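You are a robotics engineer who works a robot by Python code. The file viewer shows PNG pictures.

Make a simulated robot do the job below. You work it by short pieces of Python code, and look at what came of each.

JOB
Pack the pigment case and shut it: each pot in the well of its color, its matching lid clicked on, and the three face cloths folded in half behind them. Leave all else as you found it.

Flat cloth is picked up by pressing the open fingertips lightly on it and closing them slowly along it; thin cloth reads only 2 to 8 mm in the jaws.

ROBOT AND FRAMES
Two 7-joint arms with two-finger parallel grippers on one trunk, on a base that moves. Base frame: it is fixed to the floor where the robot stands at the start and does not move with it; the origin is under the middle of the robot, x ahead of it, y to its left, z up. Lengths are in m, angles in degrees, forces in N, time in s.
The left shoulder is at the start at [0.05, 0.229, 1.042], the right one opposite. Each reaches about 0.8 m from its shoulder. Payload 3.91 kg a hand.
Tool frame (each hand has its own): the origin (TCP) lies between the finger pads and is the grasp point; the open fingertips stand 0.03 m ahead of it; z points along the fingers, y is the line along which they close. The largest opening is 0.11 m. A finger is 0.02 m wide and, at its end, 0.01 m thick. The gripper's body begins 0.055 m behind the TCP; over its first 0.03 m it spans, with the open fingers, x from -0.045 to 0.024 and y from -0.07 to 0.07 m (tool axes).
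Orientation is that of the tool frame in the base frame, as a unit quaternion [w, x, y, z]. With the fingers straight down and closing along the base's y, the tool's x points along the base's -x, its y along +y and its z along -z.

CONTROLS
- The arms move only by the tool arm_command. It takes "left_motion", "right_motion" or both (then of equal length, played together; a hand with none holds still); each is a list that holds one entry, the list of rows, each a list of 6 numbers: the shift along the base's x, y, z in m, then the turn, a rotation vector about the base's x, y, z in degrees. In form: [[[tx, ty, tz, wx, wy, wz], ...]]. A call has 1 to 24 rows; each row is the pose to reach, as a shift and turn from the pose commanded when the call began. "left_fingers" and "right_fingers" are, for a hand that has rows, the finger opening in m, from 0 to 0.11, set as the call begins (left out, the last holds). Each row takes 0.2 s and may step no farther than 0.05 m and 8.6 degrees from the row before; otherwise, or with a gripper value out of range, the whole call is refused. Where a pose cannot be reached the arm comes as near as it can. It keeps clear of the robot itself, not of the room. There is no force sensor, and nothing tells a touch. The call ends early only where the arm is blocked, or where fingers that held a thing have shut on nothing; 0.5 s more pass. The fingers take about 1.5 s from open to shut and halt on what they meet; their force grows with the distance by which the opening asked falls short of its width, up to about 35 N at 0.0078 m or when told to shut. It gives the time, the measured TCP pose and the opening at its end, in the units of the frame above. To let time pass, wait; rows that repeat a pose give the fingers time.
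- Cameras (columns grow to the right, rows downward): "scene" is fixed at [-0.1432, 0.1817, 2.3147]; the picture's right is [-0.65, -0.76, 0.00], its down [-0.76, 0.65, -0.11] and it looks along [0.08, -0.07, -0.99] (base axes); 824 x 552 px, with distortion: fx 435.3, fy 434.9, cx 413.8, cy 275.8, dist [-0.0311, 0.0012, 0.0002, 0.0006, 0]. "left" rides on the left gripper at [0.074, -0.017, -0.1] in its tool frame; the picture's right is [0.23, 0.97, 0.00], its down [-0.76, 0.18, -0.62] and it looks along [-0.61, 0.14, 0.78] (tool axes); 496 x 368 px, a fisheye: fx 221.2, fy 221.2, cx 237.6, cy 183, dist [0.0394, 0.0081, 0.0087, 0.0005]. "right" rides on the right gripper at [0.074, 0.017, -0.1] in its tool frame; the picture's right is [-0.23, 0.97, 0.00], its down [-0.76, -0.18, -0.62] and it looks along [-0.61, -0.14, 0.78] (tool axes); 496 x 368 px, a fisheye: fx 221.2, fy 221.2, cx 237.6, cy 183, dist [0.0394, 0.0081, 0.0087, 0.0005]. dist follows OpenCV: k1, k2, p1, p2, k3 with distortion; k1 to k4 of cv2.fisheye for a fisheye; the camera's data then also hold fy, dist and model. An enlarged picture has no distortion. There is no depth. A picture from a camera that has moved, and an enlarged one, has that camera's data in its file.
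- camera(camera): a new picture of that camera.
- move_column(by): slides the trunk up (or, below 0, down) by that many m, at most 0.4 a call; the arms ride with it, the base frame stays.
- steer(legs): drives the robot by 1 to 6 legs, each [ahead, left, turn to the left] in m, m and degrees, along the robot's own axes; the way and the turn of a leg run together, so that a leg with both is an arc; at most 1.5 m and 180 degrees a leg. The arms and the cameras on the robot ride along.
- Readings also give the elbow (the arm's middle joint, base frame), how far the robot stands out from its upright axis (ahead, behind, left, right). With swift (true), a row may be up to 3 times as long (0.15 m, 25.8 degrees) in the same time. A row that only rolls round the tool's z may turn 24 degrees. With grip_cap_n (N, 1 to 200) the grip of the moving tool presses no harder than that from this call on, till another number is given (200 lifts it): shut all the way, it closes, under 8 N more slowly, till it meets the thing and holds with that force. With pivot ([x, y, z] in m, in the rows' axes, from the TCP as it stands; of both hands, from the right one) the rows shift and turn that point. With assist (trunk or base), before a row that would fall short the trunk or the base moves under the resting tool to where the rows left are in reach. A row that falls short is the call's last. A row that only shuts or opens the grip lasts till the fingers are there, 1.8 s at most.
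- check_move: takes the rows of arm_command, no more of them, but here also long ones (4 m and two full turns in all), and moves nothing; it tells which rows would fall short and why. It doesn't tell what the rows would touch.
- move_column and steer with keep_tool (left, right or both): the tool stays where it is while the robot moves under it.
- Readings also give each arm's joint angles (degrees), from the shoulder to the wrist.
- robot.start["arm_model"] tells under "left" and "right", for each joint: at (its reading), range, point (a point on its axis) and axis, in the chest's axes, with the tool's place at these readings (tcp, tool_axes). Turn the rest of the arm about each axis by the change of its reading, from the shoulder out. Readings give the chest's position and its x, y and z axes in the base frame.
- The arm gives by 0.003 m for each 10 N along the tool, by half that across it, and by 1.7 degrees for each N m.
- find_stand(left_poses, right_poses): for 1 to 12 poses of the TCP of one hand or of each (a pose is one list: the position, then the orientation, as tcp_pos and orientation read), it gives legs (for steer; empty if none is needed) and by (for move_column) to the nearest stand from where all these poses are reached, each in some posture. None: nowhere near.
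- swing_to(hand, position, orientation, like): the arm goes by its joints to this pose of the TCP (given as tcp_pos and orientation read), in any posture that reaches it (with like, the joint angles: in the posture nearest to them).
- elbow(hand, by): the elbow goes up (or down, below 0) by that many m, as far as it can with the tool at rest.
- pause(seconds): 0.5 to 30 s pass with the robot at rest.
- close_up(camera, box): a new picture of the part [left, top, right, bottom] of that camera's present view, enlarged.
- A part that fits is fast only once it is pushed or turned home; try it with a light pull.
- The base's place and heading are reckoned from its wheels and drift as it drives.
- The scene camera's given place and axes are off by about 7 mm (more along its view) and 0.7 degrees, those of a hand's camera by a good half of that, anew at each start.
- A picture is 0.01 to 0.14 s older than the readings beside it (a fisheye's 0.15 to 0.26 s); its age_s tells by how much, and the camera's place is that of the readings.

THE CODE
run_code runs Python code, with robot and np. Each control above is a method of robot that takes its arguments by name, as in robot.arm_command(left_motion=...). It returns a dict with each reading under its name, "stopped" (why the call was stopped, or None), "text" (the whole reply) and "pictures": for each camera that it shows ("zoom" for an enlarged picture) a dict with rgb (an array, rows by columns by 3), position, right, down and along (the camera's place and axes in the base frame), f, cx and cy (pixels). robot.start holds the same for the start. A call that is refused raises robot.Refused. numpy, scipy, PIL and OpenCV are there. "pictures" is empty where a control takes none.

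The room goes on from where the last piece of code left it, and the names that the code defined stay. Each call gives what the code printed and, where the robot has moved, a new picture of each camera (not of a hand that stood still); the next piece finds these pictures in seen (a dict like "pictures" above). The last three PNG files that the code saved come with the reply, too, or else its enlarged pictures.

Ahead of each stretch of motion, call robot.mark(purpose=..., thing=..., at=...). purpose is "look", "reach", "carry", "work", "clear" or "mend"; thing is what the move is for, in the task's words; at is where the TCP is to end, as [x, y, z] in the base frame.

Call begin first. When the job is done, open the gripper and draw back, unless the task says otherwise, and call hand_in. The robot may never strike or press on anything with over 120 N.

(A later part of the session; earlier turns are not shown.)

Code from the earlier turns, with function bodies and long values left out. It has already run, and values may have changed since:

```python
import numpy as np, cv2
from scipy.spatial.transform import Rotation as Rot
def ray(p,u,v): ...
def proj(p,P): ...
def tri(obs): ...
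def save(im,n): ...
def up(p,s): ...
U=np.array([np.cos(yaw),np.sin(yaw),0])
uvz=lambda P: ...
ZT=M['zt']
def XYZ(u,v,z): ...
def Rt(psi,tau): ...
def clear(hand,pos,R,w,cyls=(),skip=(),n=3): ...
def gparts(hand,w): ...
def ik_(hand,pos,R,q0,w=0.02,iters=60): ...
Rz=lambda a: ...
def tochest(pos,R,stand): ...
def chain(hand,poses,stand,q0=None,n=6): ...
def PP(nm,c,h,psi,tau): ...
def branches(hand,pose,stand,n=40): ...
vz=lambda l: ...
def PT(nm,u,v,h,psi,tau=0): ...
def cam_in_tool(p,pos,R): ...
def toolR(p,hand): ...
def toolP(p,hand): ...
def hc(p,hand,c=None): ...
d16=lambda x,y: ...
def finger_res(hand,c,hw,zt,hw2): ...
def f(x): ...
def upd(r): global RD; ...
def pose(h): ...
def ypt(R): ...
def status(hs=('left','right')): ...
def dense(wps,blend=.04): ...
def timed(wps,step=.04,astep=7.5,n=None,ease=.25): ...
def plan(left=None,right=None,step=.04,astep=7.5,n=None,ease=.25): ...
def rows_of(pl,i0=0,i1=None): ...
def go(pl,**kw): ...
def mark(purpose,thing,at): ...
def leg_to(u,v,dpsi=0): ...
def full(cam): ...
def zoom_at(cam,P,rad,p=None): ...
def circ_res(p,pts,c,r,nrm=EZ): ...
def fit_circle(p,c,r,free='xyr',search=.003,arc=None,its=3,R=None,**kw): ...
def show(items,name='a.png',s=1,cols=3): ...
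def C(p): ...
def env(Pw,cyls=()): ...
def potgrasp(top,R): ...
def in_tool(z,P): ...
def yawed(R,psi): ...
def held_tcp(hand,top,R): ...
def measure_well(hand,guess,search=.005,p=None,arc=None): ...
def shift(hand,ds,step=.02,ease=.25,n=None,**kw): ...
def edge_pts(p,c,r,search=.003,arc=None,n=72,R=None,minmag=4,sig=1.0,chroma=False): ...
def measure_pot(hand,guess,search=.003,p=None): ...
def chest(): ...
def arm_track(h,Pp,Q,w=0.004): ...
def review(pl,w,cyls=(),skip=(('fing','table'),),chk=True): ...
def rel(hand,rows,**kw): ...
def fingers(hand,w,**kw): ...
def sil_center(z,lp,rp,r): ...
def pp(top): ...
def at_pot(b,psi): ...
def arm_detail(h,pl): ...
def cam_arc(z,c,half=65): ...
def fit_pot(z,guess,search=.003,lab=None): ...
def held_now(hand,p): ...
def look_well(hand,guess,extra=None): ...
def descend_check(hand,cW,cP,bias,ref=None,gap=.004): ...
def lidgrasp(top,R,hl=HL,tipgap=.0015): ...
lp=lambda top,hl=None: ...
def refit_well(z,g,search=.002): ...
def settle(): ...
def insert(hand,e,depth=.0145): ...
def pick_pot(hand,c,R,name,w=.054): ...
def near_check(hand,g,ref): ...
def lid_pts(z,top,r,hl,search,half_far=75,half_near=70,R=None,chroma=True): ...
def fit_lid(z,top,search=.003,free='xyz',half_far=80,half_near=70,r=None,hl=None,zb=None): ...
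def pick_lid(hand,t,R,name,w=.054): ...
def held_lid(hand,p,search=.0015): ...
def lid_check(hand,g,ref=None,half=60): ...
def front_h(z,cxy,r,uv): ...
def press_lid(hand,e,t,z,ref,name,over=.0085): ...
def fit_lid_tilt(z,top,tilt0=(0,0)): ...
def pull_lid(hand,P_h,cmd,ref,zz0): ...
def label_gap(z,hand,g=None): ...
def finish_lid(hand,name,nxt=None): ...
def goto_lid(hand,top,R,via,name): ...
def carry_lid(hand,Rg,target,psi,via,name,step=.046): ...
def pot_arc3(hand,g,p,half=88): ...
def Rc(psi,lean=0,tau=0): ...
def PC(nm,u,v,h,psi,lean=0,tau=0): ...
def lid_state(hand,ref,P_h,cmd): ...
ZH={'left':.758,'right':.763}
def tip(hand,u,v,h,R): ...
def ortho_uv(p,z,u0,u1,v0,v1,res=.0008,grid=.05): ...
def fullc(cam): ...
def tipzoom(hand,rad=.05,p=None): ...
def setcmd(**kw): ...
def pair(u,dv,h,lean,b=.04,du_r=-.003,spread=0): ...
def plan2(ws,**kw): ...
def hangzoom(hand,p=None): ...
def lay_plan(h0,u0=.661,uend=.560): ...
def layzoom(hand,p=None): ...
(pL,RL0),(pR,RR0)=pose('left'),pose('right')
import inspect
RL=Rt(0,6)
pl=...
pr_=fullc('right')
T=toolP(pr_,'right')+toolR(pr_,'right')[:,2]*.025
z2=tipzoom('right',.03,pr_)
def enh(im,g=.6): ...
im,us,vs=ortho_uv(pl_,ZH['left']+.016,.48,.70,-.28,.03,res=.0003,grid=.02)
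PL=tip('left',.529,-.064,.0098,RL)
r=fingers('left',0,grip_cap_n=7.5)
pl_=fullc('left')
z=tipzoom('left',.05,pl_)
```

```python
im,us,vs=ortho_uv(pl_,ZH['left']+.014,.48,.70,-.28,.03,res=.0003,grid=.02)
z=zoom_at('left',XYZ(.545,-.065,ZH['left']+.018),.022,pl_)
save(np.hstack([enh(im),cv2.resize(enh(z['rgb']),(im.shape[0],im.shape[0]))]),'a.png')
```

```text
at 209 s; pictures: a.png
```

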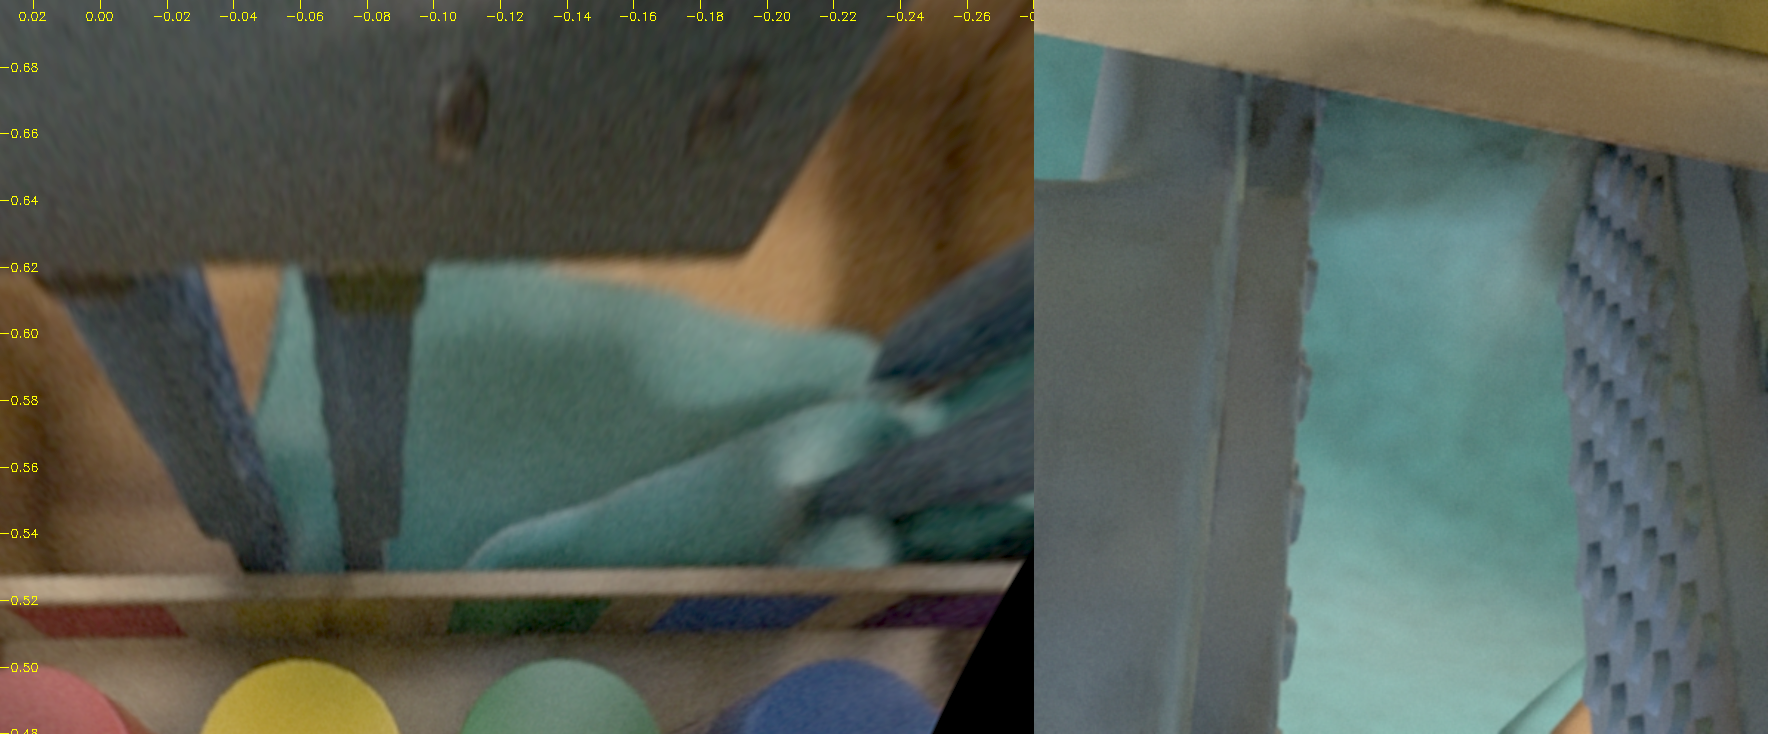

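```python
setcmd(left=PL,right=tip('right',.555,-.223,.025,Rc(90,28)))
RR=Rc(90,22)
pl=plan(left=[(tip('left',.538,-.056,.042,RL),RL)],right=[(tip('right',.558,-.219,.058,RR),RR)],step=.012,astep=3)
mark('mend','teal face cloth',pl['left'][1][-1])
go(pl,grip_cap_n=10); settle(); status()
def look2(name='a.png',radL=.07,radR=.06):
    global pl_,pr_
    pl_=fullc('left'); pr_=fullc('right')
    save(np.hstack([enh(up(pl_,2)['rgb'],.75),enh(up(pr_,2)['rgb'],.75)]),name)
look2()
T=toolP(pr_,'right')+toolR(pr_,'right')[:,2]*.03
zs=[tipzoom('left',.05,pl_),zoom_at('left',T,.05,pl_),tipzoom('right',.05,pr_)]
save(np.hstack([cv2.resize(enh(q['rgb'],.7),(660,660)) for q in zs]),'b.png')
```

```text
left uvh [ 0.5355 -0.0559  0.0732] yaw/tilt/roll [0.  5.8 0.1] w 0.0062 q [ 59  -4 -83  90  53 -98  89] elbow [0.5  0.24 0.99]
right uvh [ 0.5464 -0.2186  0.0921] yaw/tilt/roll [ 89.9  -0.1 -21.4] w 0.0167 q [ 67  74 -93 134  47 -68 -21] elbow [ 0.33 -0.47  1.1 ]
t 211.0 base [0.1532, 0.1131, 20.3] chest [0.153, 0.1124, 1.1422]
at 211 s; pictures: scene, right, left, a.png, b.png
```

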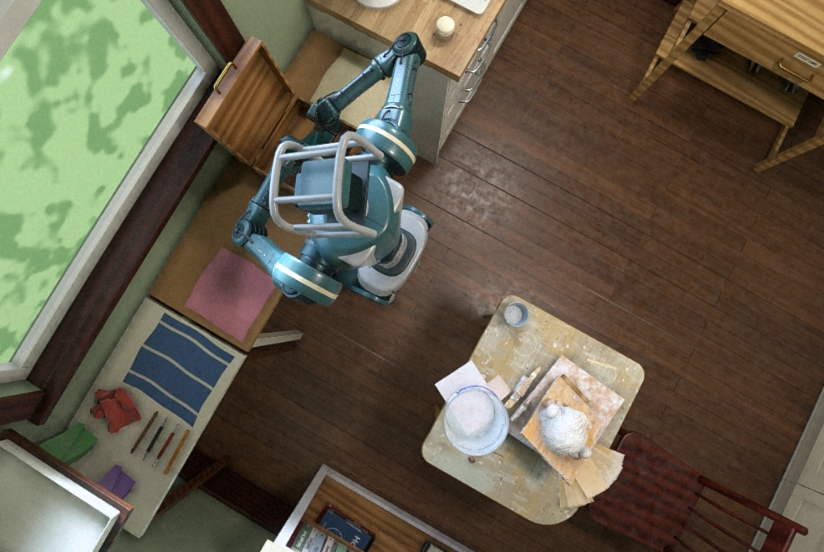

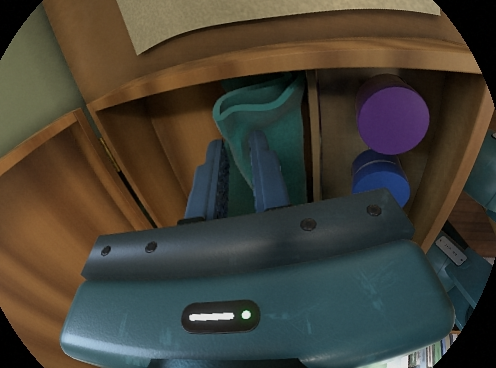

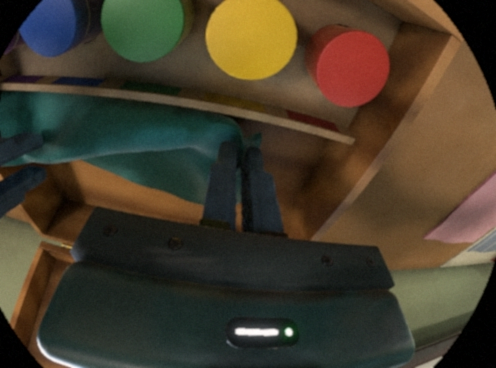

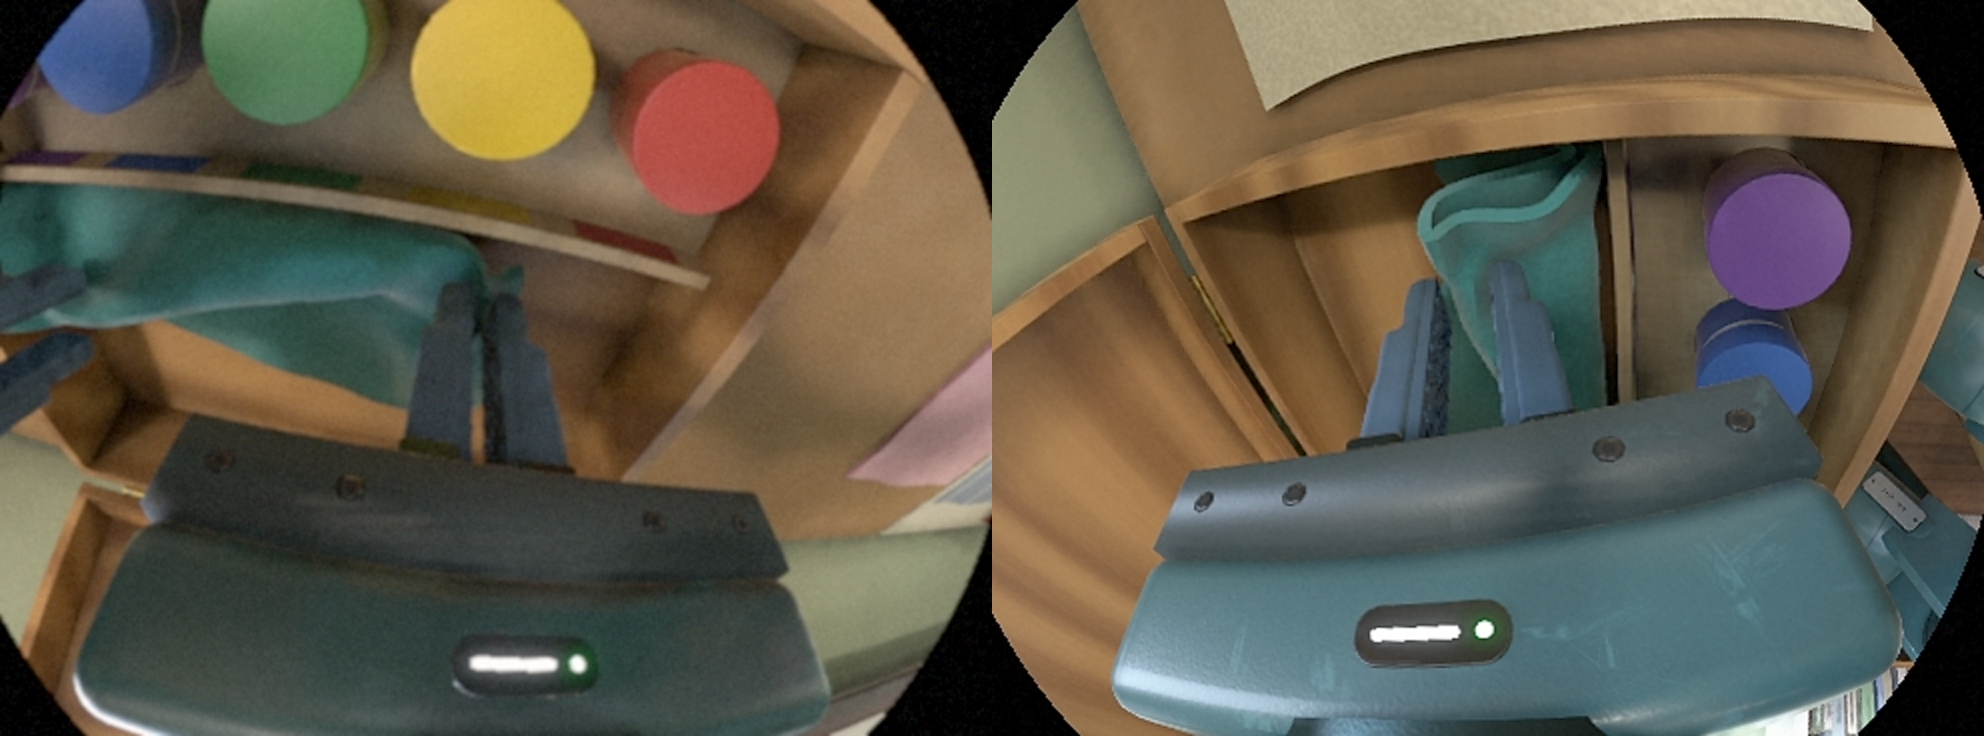

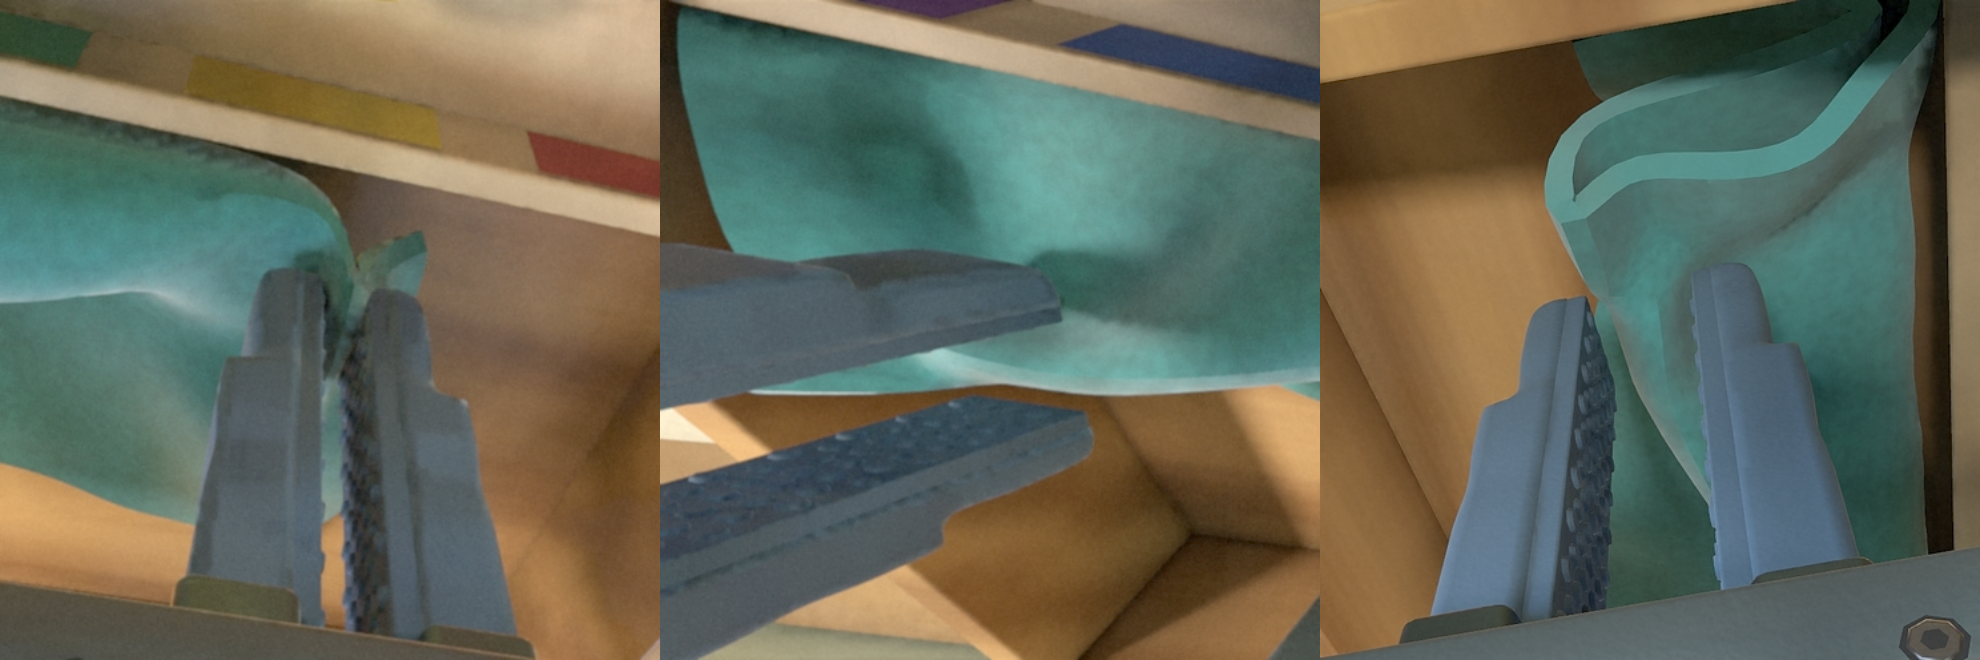

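```python
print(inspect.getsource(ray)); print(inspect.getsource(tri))
k=496/660
A=C(zs[1]); B=C(zs[2])
def rr(p,x,y): 
    d=np.array(ray(p,(x*k,y*k))).ravel(); return d[-3:]/np.linalg.norm(d[-3:])
oa=np.array(A['position']); ob=np.array(B['position'])
n=np.cross(rr(A,760-660,392),rr(A,1250-660,393)); 
pR,RRm=pose('right')
for x,y in [(1556,215),(1590,290),(1620,350),(1660,430),(1705,495)]:
    d=rr(B,x-1320,y); t=((oa-ob)@n)/(d@n); P=ob+t*d
    print((uvz(P)-[0,0,ZH['right']]).round(4),'tool',(RRm.T@(P-pR)).round(4))
```

```text
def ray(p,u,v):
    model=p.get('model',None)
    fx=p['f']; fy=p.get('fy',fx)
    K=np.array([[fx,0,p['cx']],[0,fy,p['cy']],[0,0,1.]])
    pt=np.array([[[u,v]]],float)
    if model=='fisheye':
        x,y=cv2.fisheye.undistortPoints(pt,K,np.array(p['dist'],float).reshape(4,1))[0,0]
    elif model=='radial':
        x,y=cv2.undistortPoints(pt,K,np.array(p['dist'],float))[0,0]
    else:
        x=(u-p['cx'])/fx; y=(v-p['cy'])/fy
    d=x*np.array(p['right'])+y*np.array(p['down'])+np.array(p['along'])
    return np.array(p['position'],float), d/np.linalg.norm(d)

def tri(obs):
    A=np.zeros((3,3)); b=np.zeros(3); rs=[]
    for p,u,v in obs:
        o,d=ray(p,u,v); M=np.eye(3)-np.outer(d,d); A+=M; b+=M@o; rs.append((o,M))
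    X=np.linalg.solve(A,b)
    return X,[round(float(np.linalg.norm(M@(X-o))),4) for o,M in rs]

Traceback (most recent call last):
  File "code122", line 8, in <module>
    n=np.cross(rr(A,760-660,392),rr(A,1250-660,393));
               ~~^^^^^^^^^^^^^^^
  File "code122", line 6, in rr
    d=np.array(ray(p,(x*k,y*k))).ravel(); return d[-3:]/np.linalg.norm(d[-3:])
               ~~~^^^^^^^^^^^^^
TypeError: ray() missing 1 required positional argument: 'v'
at 211 s; pictures: none, as the robot has not moved
```

```python
def rr(p,x,y): return ray(p,x*k,y*k)[1]
n=np.cross(rr(A,760-660,392),rr(A,1250-660,393)); 
pR,RRm=pose('right')
for x,y in [(1556,215),(1590,290),(1620,350),(1660,430),(1705,495)]:
    d=rr(B,x-1320,y); t=((oa-ob)@n)/(d@n); P=ob+t*d
    print((uvz(P)-[0,0,ZH['right']]).round(4),'tool',(RRm.T@(P-pR)).round(4), 'cos',(d@n/np.linalg.norm(n)).round(2))
```

```text
[ 0.539  -0.2605  0.1012] tool [ 0.0419  0.0011 -0.0173] cos -0.04
[ 0.5487 -0.2423  0.0836] tool [ 0.0236 -0.0015  0.0027] cos -0.03
[ 0.5542 -0.225   0.0715] tool [ 0.0063 -0.0022  0.0159] cos -0.03
[ 0.5657 -0.1891  0.0465] tool [-0.0296 -0.0036  0.0433] cos -0.02
[ 0.5387 -0.2087  0.0858] tool [-0.0099  0.0071 -0.0031] cos -0.03
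at 211 s; pictures: none, as the robot has not moved
```

```python
n=np.cross(rr(A,682-660,100),rr(A,738-660,248)); 
for x,y in [(1578,218),(1630,178),(1780,172),(1835,115),(1905,40)]:
    d=rr(B,x-1320,y); t=((oa-ob)@n)/(d@n); P=ob+t*d
    print((uvz(P)-[0,0,ZH['right']]).round(4),'tool',(RRm.T@(P-pR)).round(4), 'cos',(d@n/np.linalg.norm(n)).round(2), proj(A,P[None]).round()/k+[660,0])
```

```text
[ 0.5601 -0.2431  0.0625] tool [ 0.0244 -0.0044  0.0265] cos -0.94 [[782.4194 365.9274]]
[ 0.5527 -0.2464  0.0568] tool [0.0277 0.0047 0.0291] cos -0.94 [[761.129 307.379]]
[ 0.5311 -0.2429  0.0511] tool [0.0242 0.0268 0.0264] cos -0.95 [[710.5645 175.6452]]
[ 0.5238 -0.2479  0.0441] tool [0.0292 0.0361 0.0303] cos -0.93 [[683.9516 105.121 ]]
[ 0.5148 -0.2543  0.0351] tool [0.0357 0.0478 0.0354] cos -0.9 [[649.3548  14.6371]]
at 211 s; pictures: none, as the robot has not moved
```

```python
def tp(hand,u,v,h,R,b=.02): return (tip(hand,u,v,h,R),R,b)
RL2=Rt(0,4); RR2=Rc(90,10)
pl=plan(left=[tp('left',.555,-.047,.11,RL2,.03),tp('left',.60,-.044,.148,RL2)],right=[tp('right',.568,-.219,.115,Rc(90,14),.03),tp('right',.605,-.219,.148,RR2)],step=.02,astep=4)
review(pl,{'left':.006,'right':.017},chk=False)
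mark('mend','teal face cloth',pl['left'][1][-1])
go(pl); settle(); status(); look2()
zs=[zoom_at('left',XYZ(.6,-.11,ZT+.09),.09,pl_),hangzoom('right',pr_),tipzoom('right',.04,pr_)]
save(np.hstack([cv2.resize(enh(q['rgb'],.7),(660,660)) for q in zs]),'b.png')
```

```text
left 9 rows; hand [((0.0185, 'fing', 'div'), 0), ((0.0279, 'fing', 'div'), 1)] | arm (0.092, 'lid', 19, np.float64(0.0), [0.54, 0.25, 1.1]) min joint margin 16 max err 0.0 q end [ 81  -2 -83  84  76 -96  84]
right 9 rows; hand [((0.036, 'fing', 'div'), 0), ((0.0433, 'fing', 'rside'), 1)] | arm (0.11, 'lid', 23, np.float64(0.0), [0.38, -0.45, 1.12]) min joint margin 10 max err 0.0 q end [ 80  66 -82 121  78 -86 -36]
left uvh [ 0.5973 -0.0442  0.1791] yaw/tilt/roll [0.  4.2 0.4] w 0.0062 q [  76   -3  -77   84   70 -101   83] elbow [0.53 0.25 1.07]
right uvh [ 0.5999 -0.2193  0.1843] yaw/tilt/roll [ 90.1  -0.2 -10.2] w 0.0165 q [ 83  66 -85 121  79 -85 -35] elbow [ 0.38 -0.45  1.13]
t 213.8 base [0.1532, 0.1131, 20.3] chest [0.153, 0.1125, 1.1418]
at 214 s; pictures: scene, right, left, a.png, b.png
```

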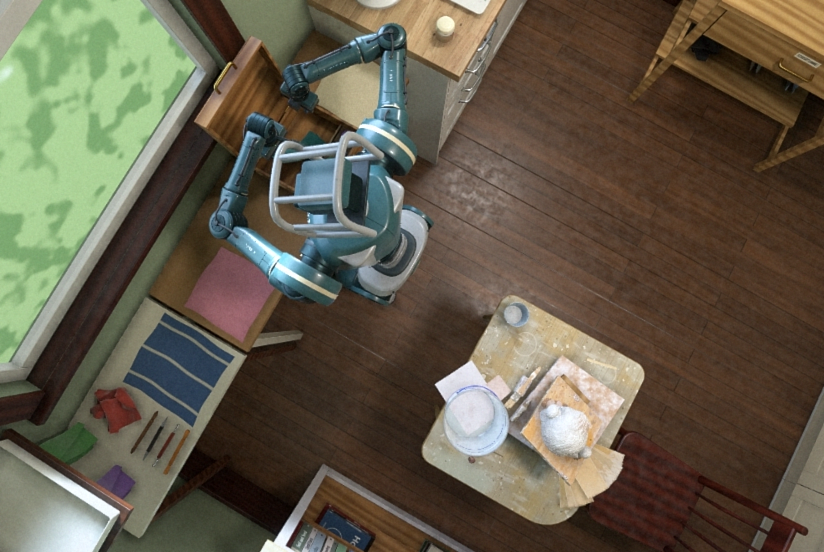

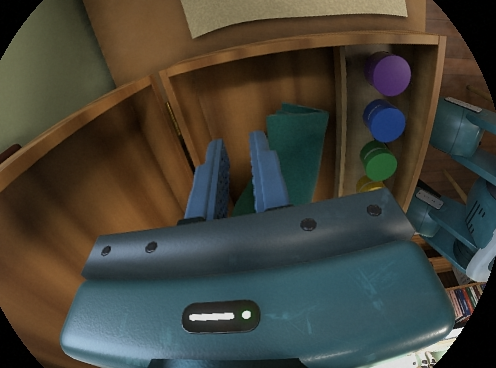

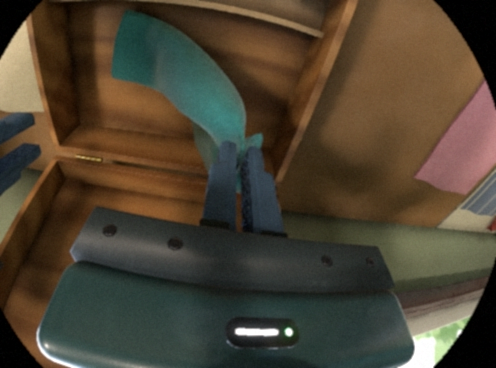

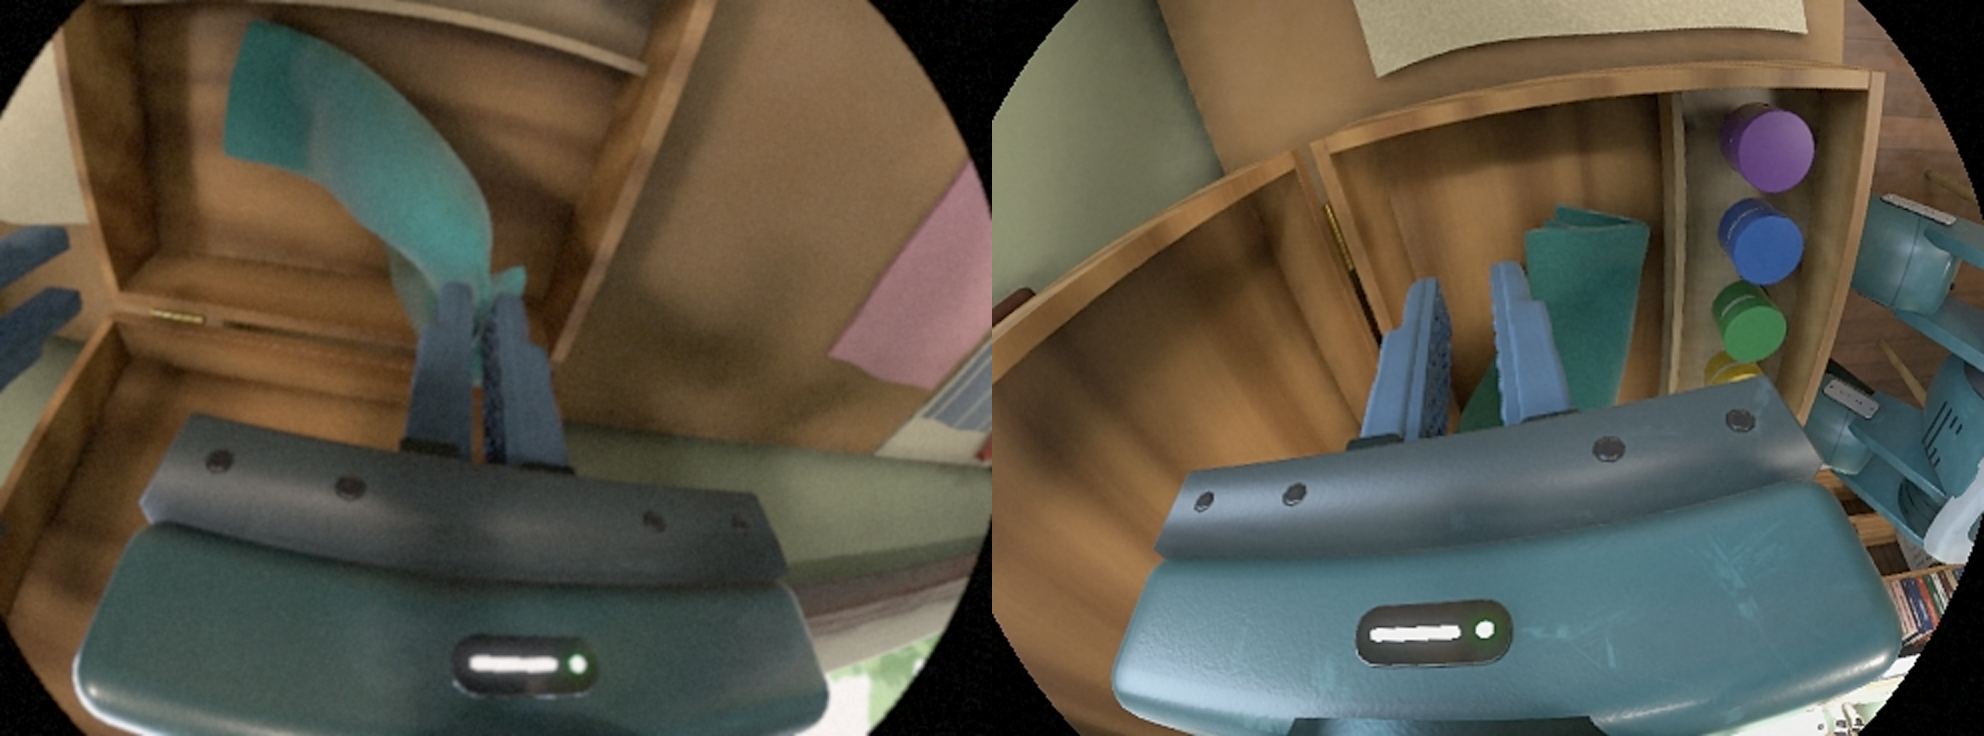

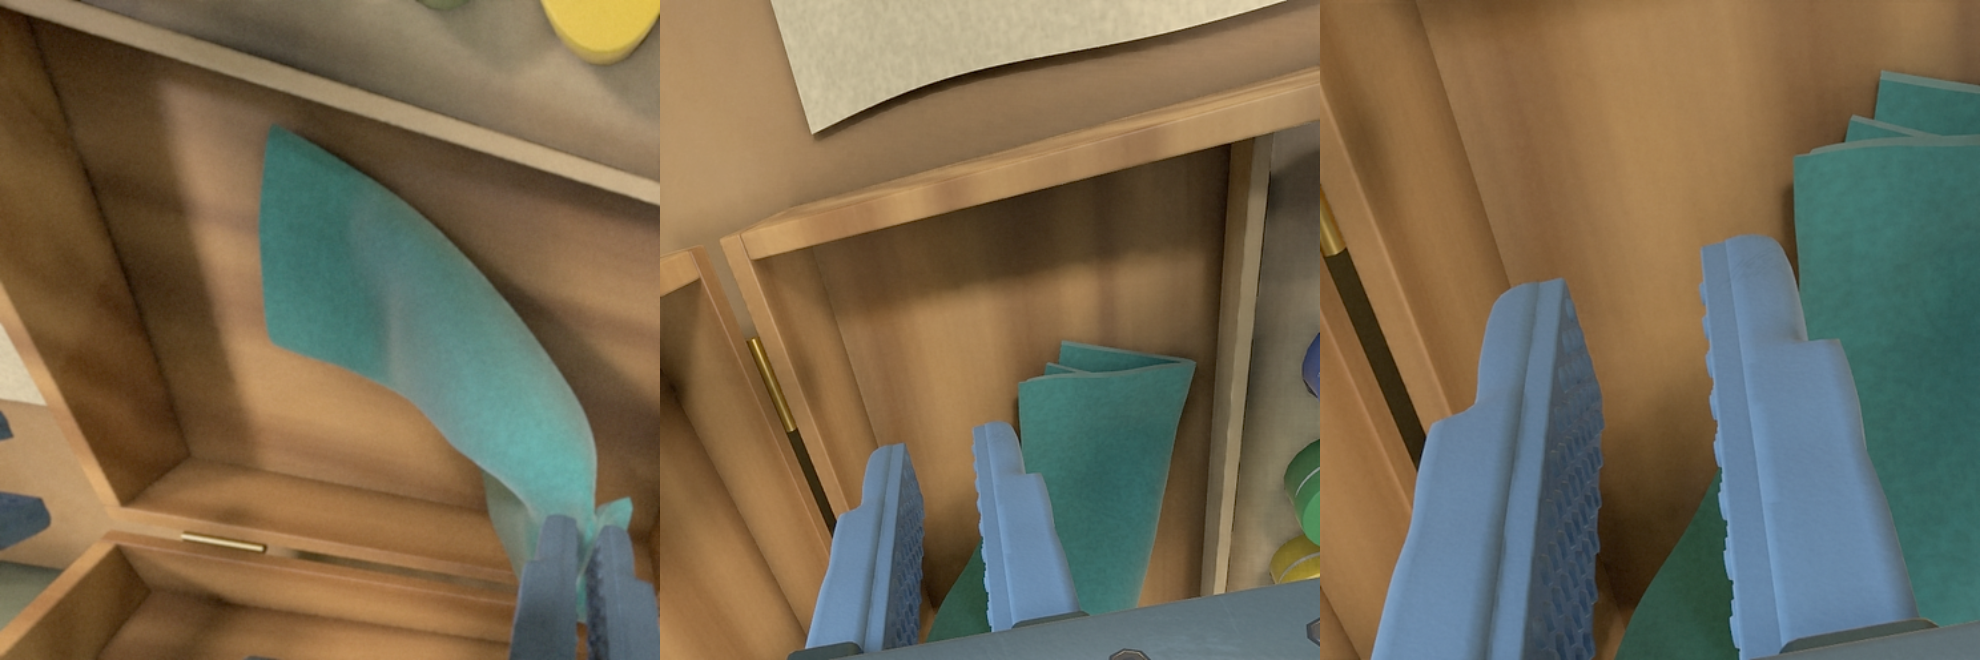

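```python
zr=zoom_at('right',XYZ(.565,-.175,ZT+.025),.05,pr_); zl=zoom_at('left',XYZ(.565,-.175,ZT+.025),.05,pl_)
save(np.hstack([cv2.resize(enh(q['rgb'],.7),(992,992),interpolation=cv2.INTER_CUBIC) for q in (zl,zr)]),'b.png')
im1,us,vs=ortho_uv(pl_,ZH['left']+.02,.50,.70,-.28,-.04,res=.0003,grid=.02)
im2,us,vs=ortho_uv(pr_,ZH['right']+.02,.50,.70,-.28,-.04,res=.0003,grid=.02)
save(enh(np.hstack([im1,im2]),.7),'a.png')
```

```text
at 214 s; pictures: b.png, a.png
```

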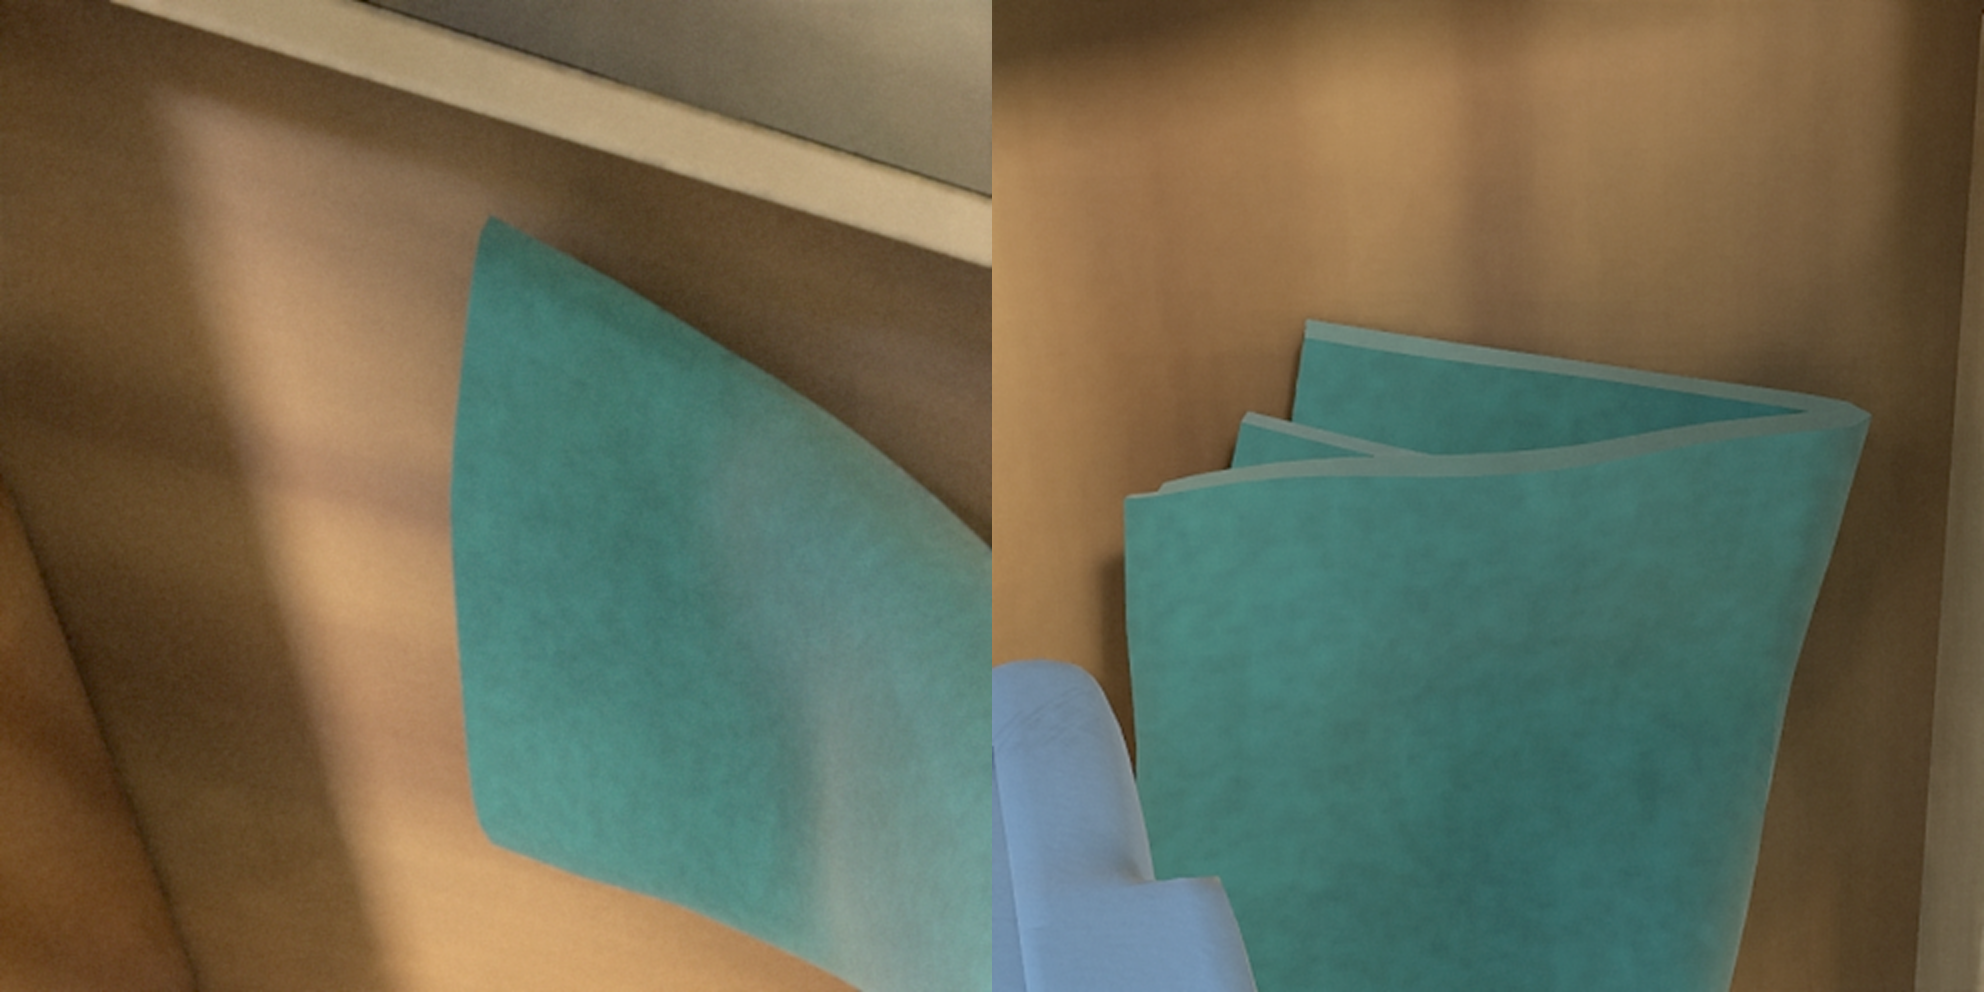

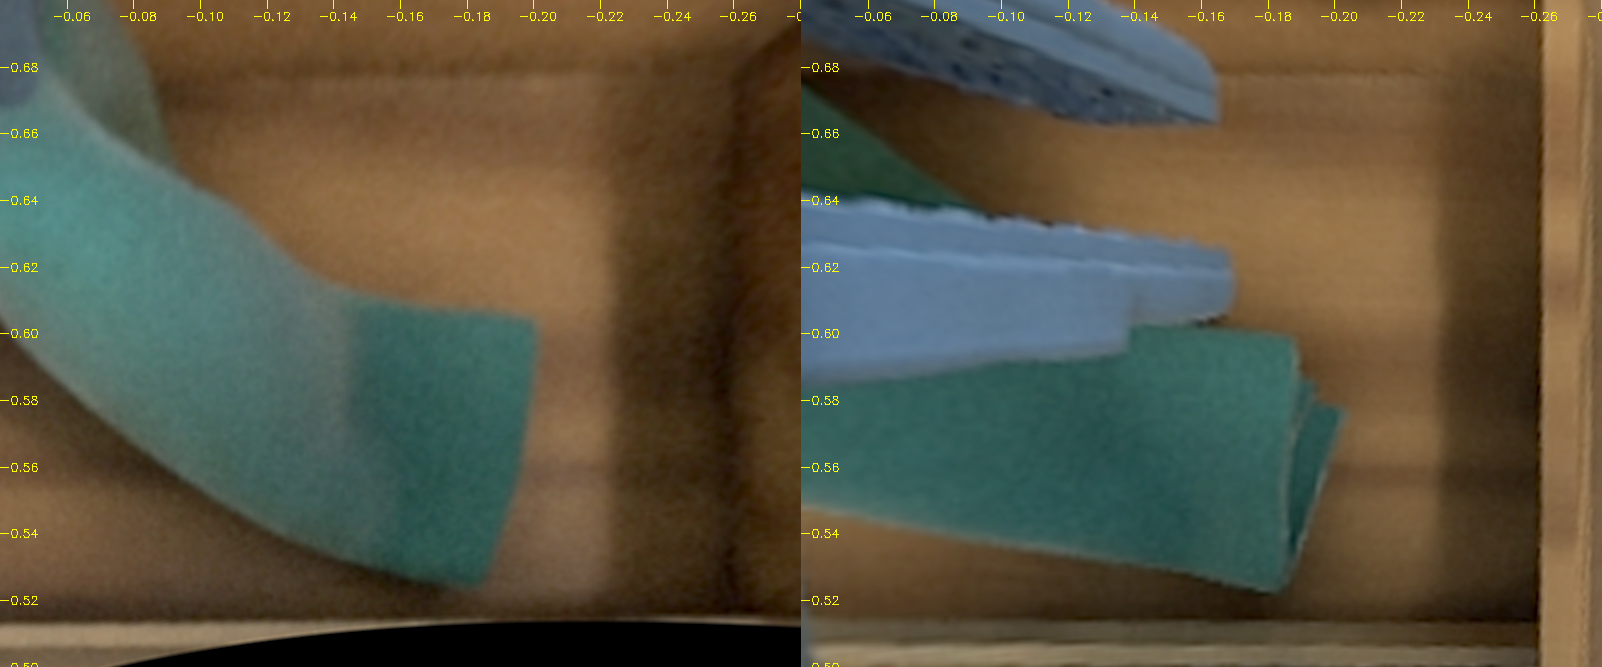

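```python
from scipy.spatial import cKDTree
def hh(pL,RL_,wL,pR,RR_,wR):
    A=np.vstack(list(gparts('left',wL).values()))@RL_.T+pL; B=np.vstack(list(gparts('right',wR).values()))@RR_.T+pR
    return round(float(cKDTree(A).query(B)[0].min()),4)
def rollu(R,a): return Rot.from_rotvec(U*np.radians(a)).as_matrix()@R   # a>0: the hand's top goes to the right
RLt=rollu(RL2,-12)
RP=rollu(Rc(90,-8),7)
print(ypt(RP),uvz(RP[:,2]),uvz(RLt[:,2]))
pl=plan(left=[tp('left',.60,-.044,.148,RLt)],right=[tp('right',.592,-.185,.09,rollu(Rc(90,-2),7),.03),tp('right',.589,-.167,.05,RP)],step=.025,astep=5)
review(pl,{'left':.006,'right':.034})
print([hh(a,Ra,.006,b,Rb,.034) for a,Ra,b,Rb in zip(pl['left'][1],pl['left'][2].as_matrix(),pl['right'][1],pl['right'][2].as_matrix())])
PR=tip('right',.589,-.166,.0135,RP); print(hh(pl['left'][1][-1],RLt,.006,PR,RP,.034),clear('right',PR,RP,.034,n=4))
```

```text
[91.   7.1  7.9] [-0.1392  0.1207 -0.9829] [ 0.0698 -0.2074 -0.9758]
left 7 rows; hand [((0.0767, 'body', 'lid'), 6), ((0.0768, 'body', 'lid'), 5)] | arm (0.091, 'lid', 26, np.float64(0.0), [0.54, 0.29, 1.08]) min joint margin 15 max err 0.0 q end [ 78   6 -81  92  76 -86  85]
right 7 rows; hand [((0.0407, 'fing', 'floor'), 6), ((0.0461, 'body', 'lid'), 5)] | arm (0.046, 'lid', 35, np.float64(0.0), [0.42, -0.41, 1.08]) min joint margin 24 max err 0.0 q end [ 73  54 -89 105  88 -80 -40]
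every row is in reach
[0.0693, 0.0669, 0.065, 0.065, 0.063, 0.0621, 0.0596]
0.0564 [(0.0042, 'fing', 'floor'), (0.0132, 'fing', 'table'), (0.0356, 'body', 'rear'), (0.0397, 'body', 'lid')]
at 214 s; pictures: scene
```

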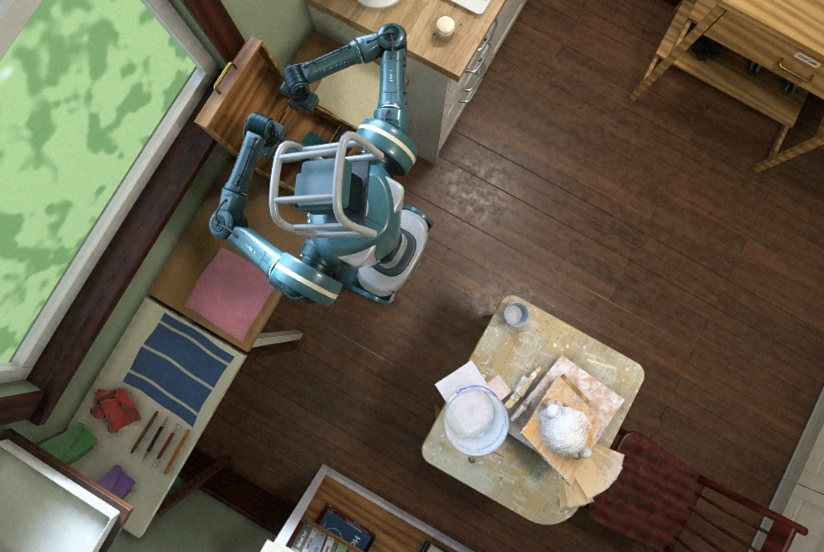

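```python
pl=plan(right=[tp('right',.592,-.185,.09,rollu(Rc(90,-2),7),.03),tp('right',.589,-.168,.048,RP)],step=.025,astep=5)
pL,RLc=pose('left')
print([hh(pL,RLc,.006,b,Rb,.034) for b,Rb in zip(pl['right'][1],pl['right'][2].as_matrix())],hh(pL,RLc,.006,PR,RP,.034))
mark('mend','teal face cloth',pl['right'][1][-1])
go(pl,right_fingers=.034); settle(); status(); look2()
zr=zoom_at('right',XYZ(.585,-.175,ZT+.035),.04,pr_); zl=zoom_at('left',XYZ(.585,-.17,ZT+.035),.05,pl_)
save(np.hstack([cv2.resize(enh(q['rgb'],.7),(900,900),interpolation=cv2.INTER_CUBIC) for q in (zl,zr)]),'b.png')
im2,us,vs=ortho_uv(pr_,ZH['right']+.022,.50,.68,-.24,-.10,res=.0003,grid=.01)
save(enh(im2,.7),'c.png')
```

```text
[0.0667, 0.0627, 0.0571, 0.0532, 0.0463, 0.0394, 0.0374] 0.0354
left uvh [ 0.5973 -0.0442  0.179 ] yaw/tilt/roll [0.  4.2 0.4] w 0.0062 q [  76   -3  -77   84   70 -101   83] elbow [0.53 0.25 1.07]
right uvh [ 0.5926 -0.1714  0.0841] yaw/tilt/roll [90.8  7.2  7.9] w 0.0337 q [ 73  54 -90 105  88 -79 -40] elbow [ 0.42 -0.42  1.09]
t 216.6 base [0.1532, 0.1131, 20.3] chest [0.153, 0.1124, 1.1427]
at 217 s; pictures: scene, right, a.png, b.png, c.png
```

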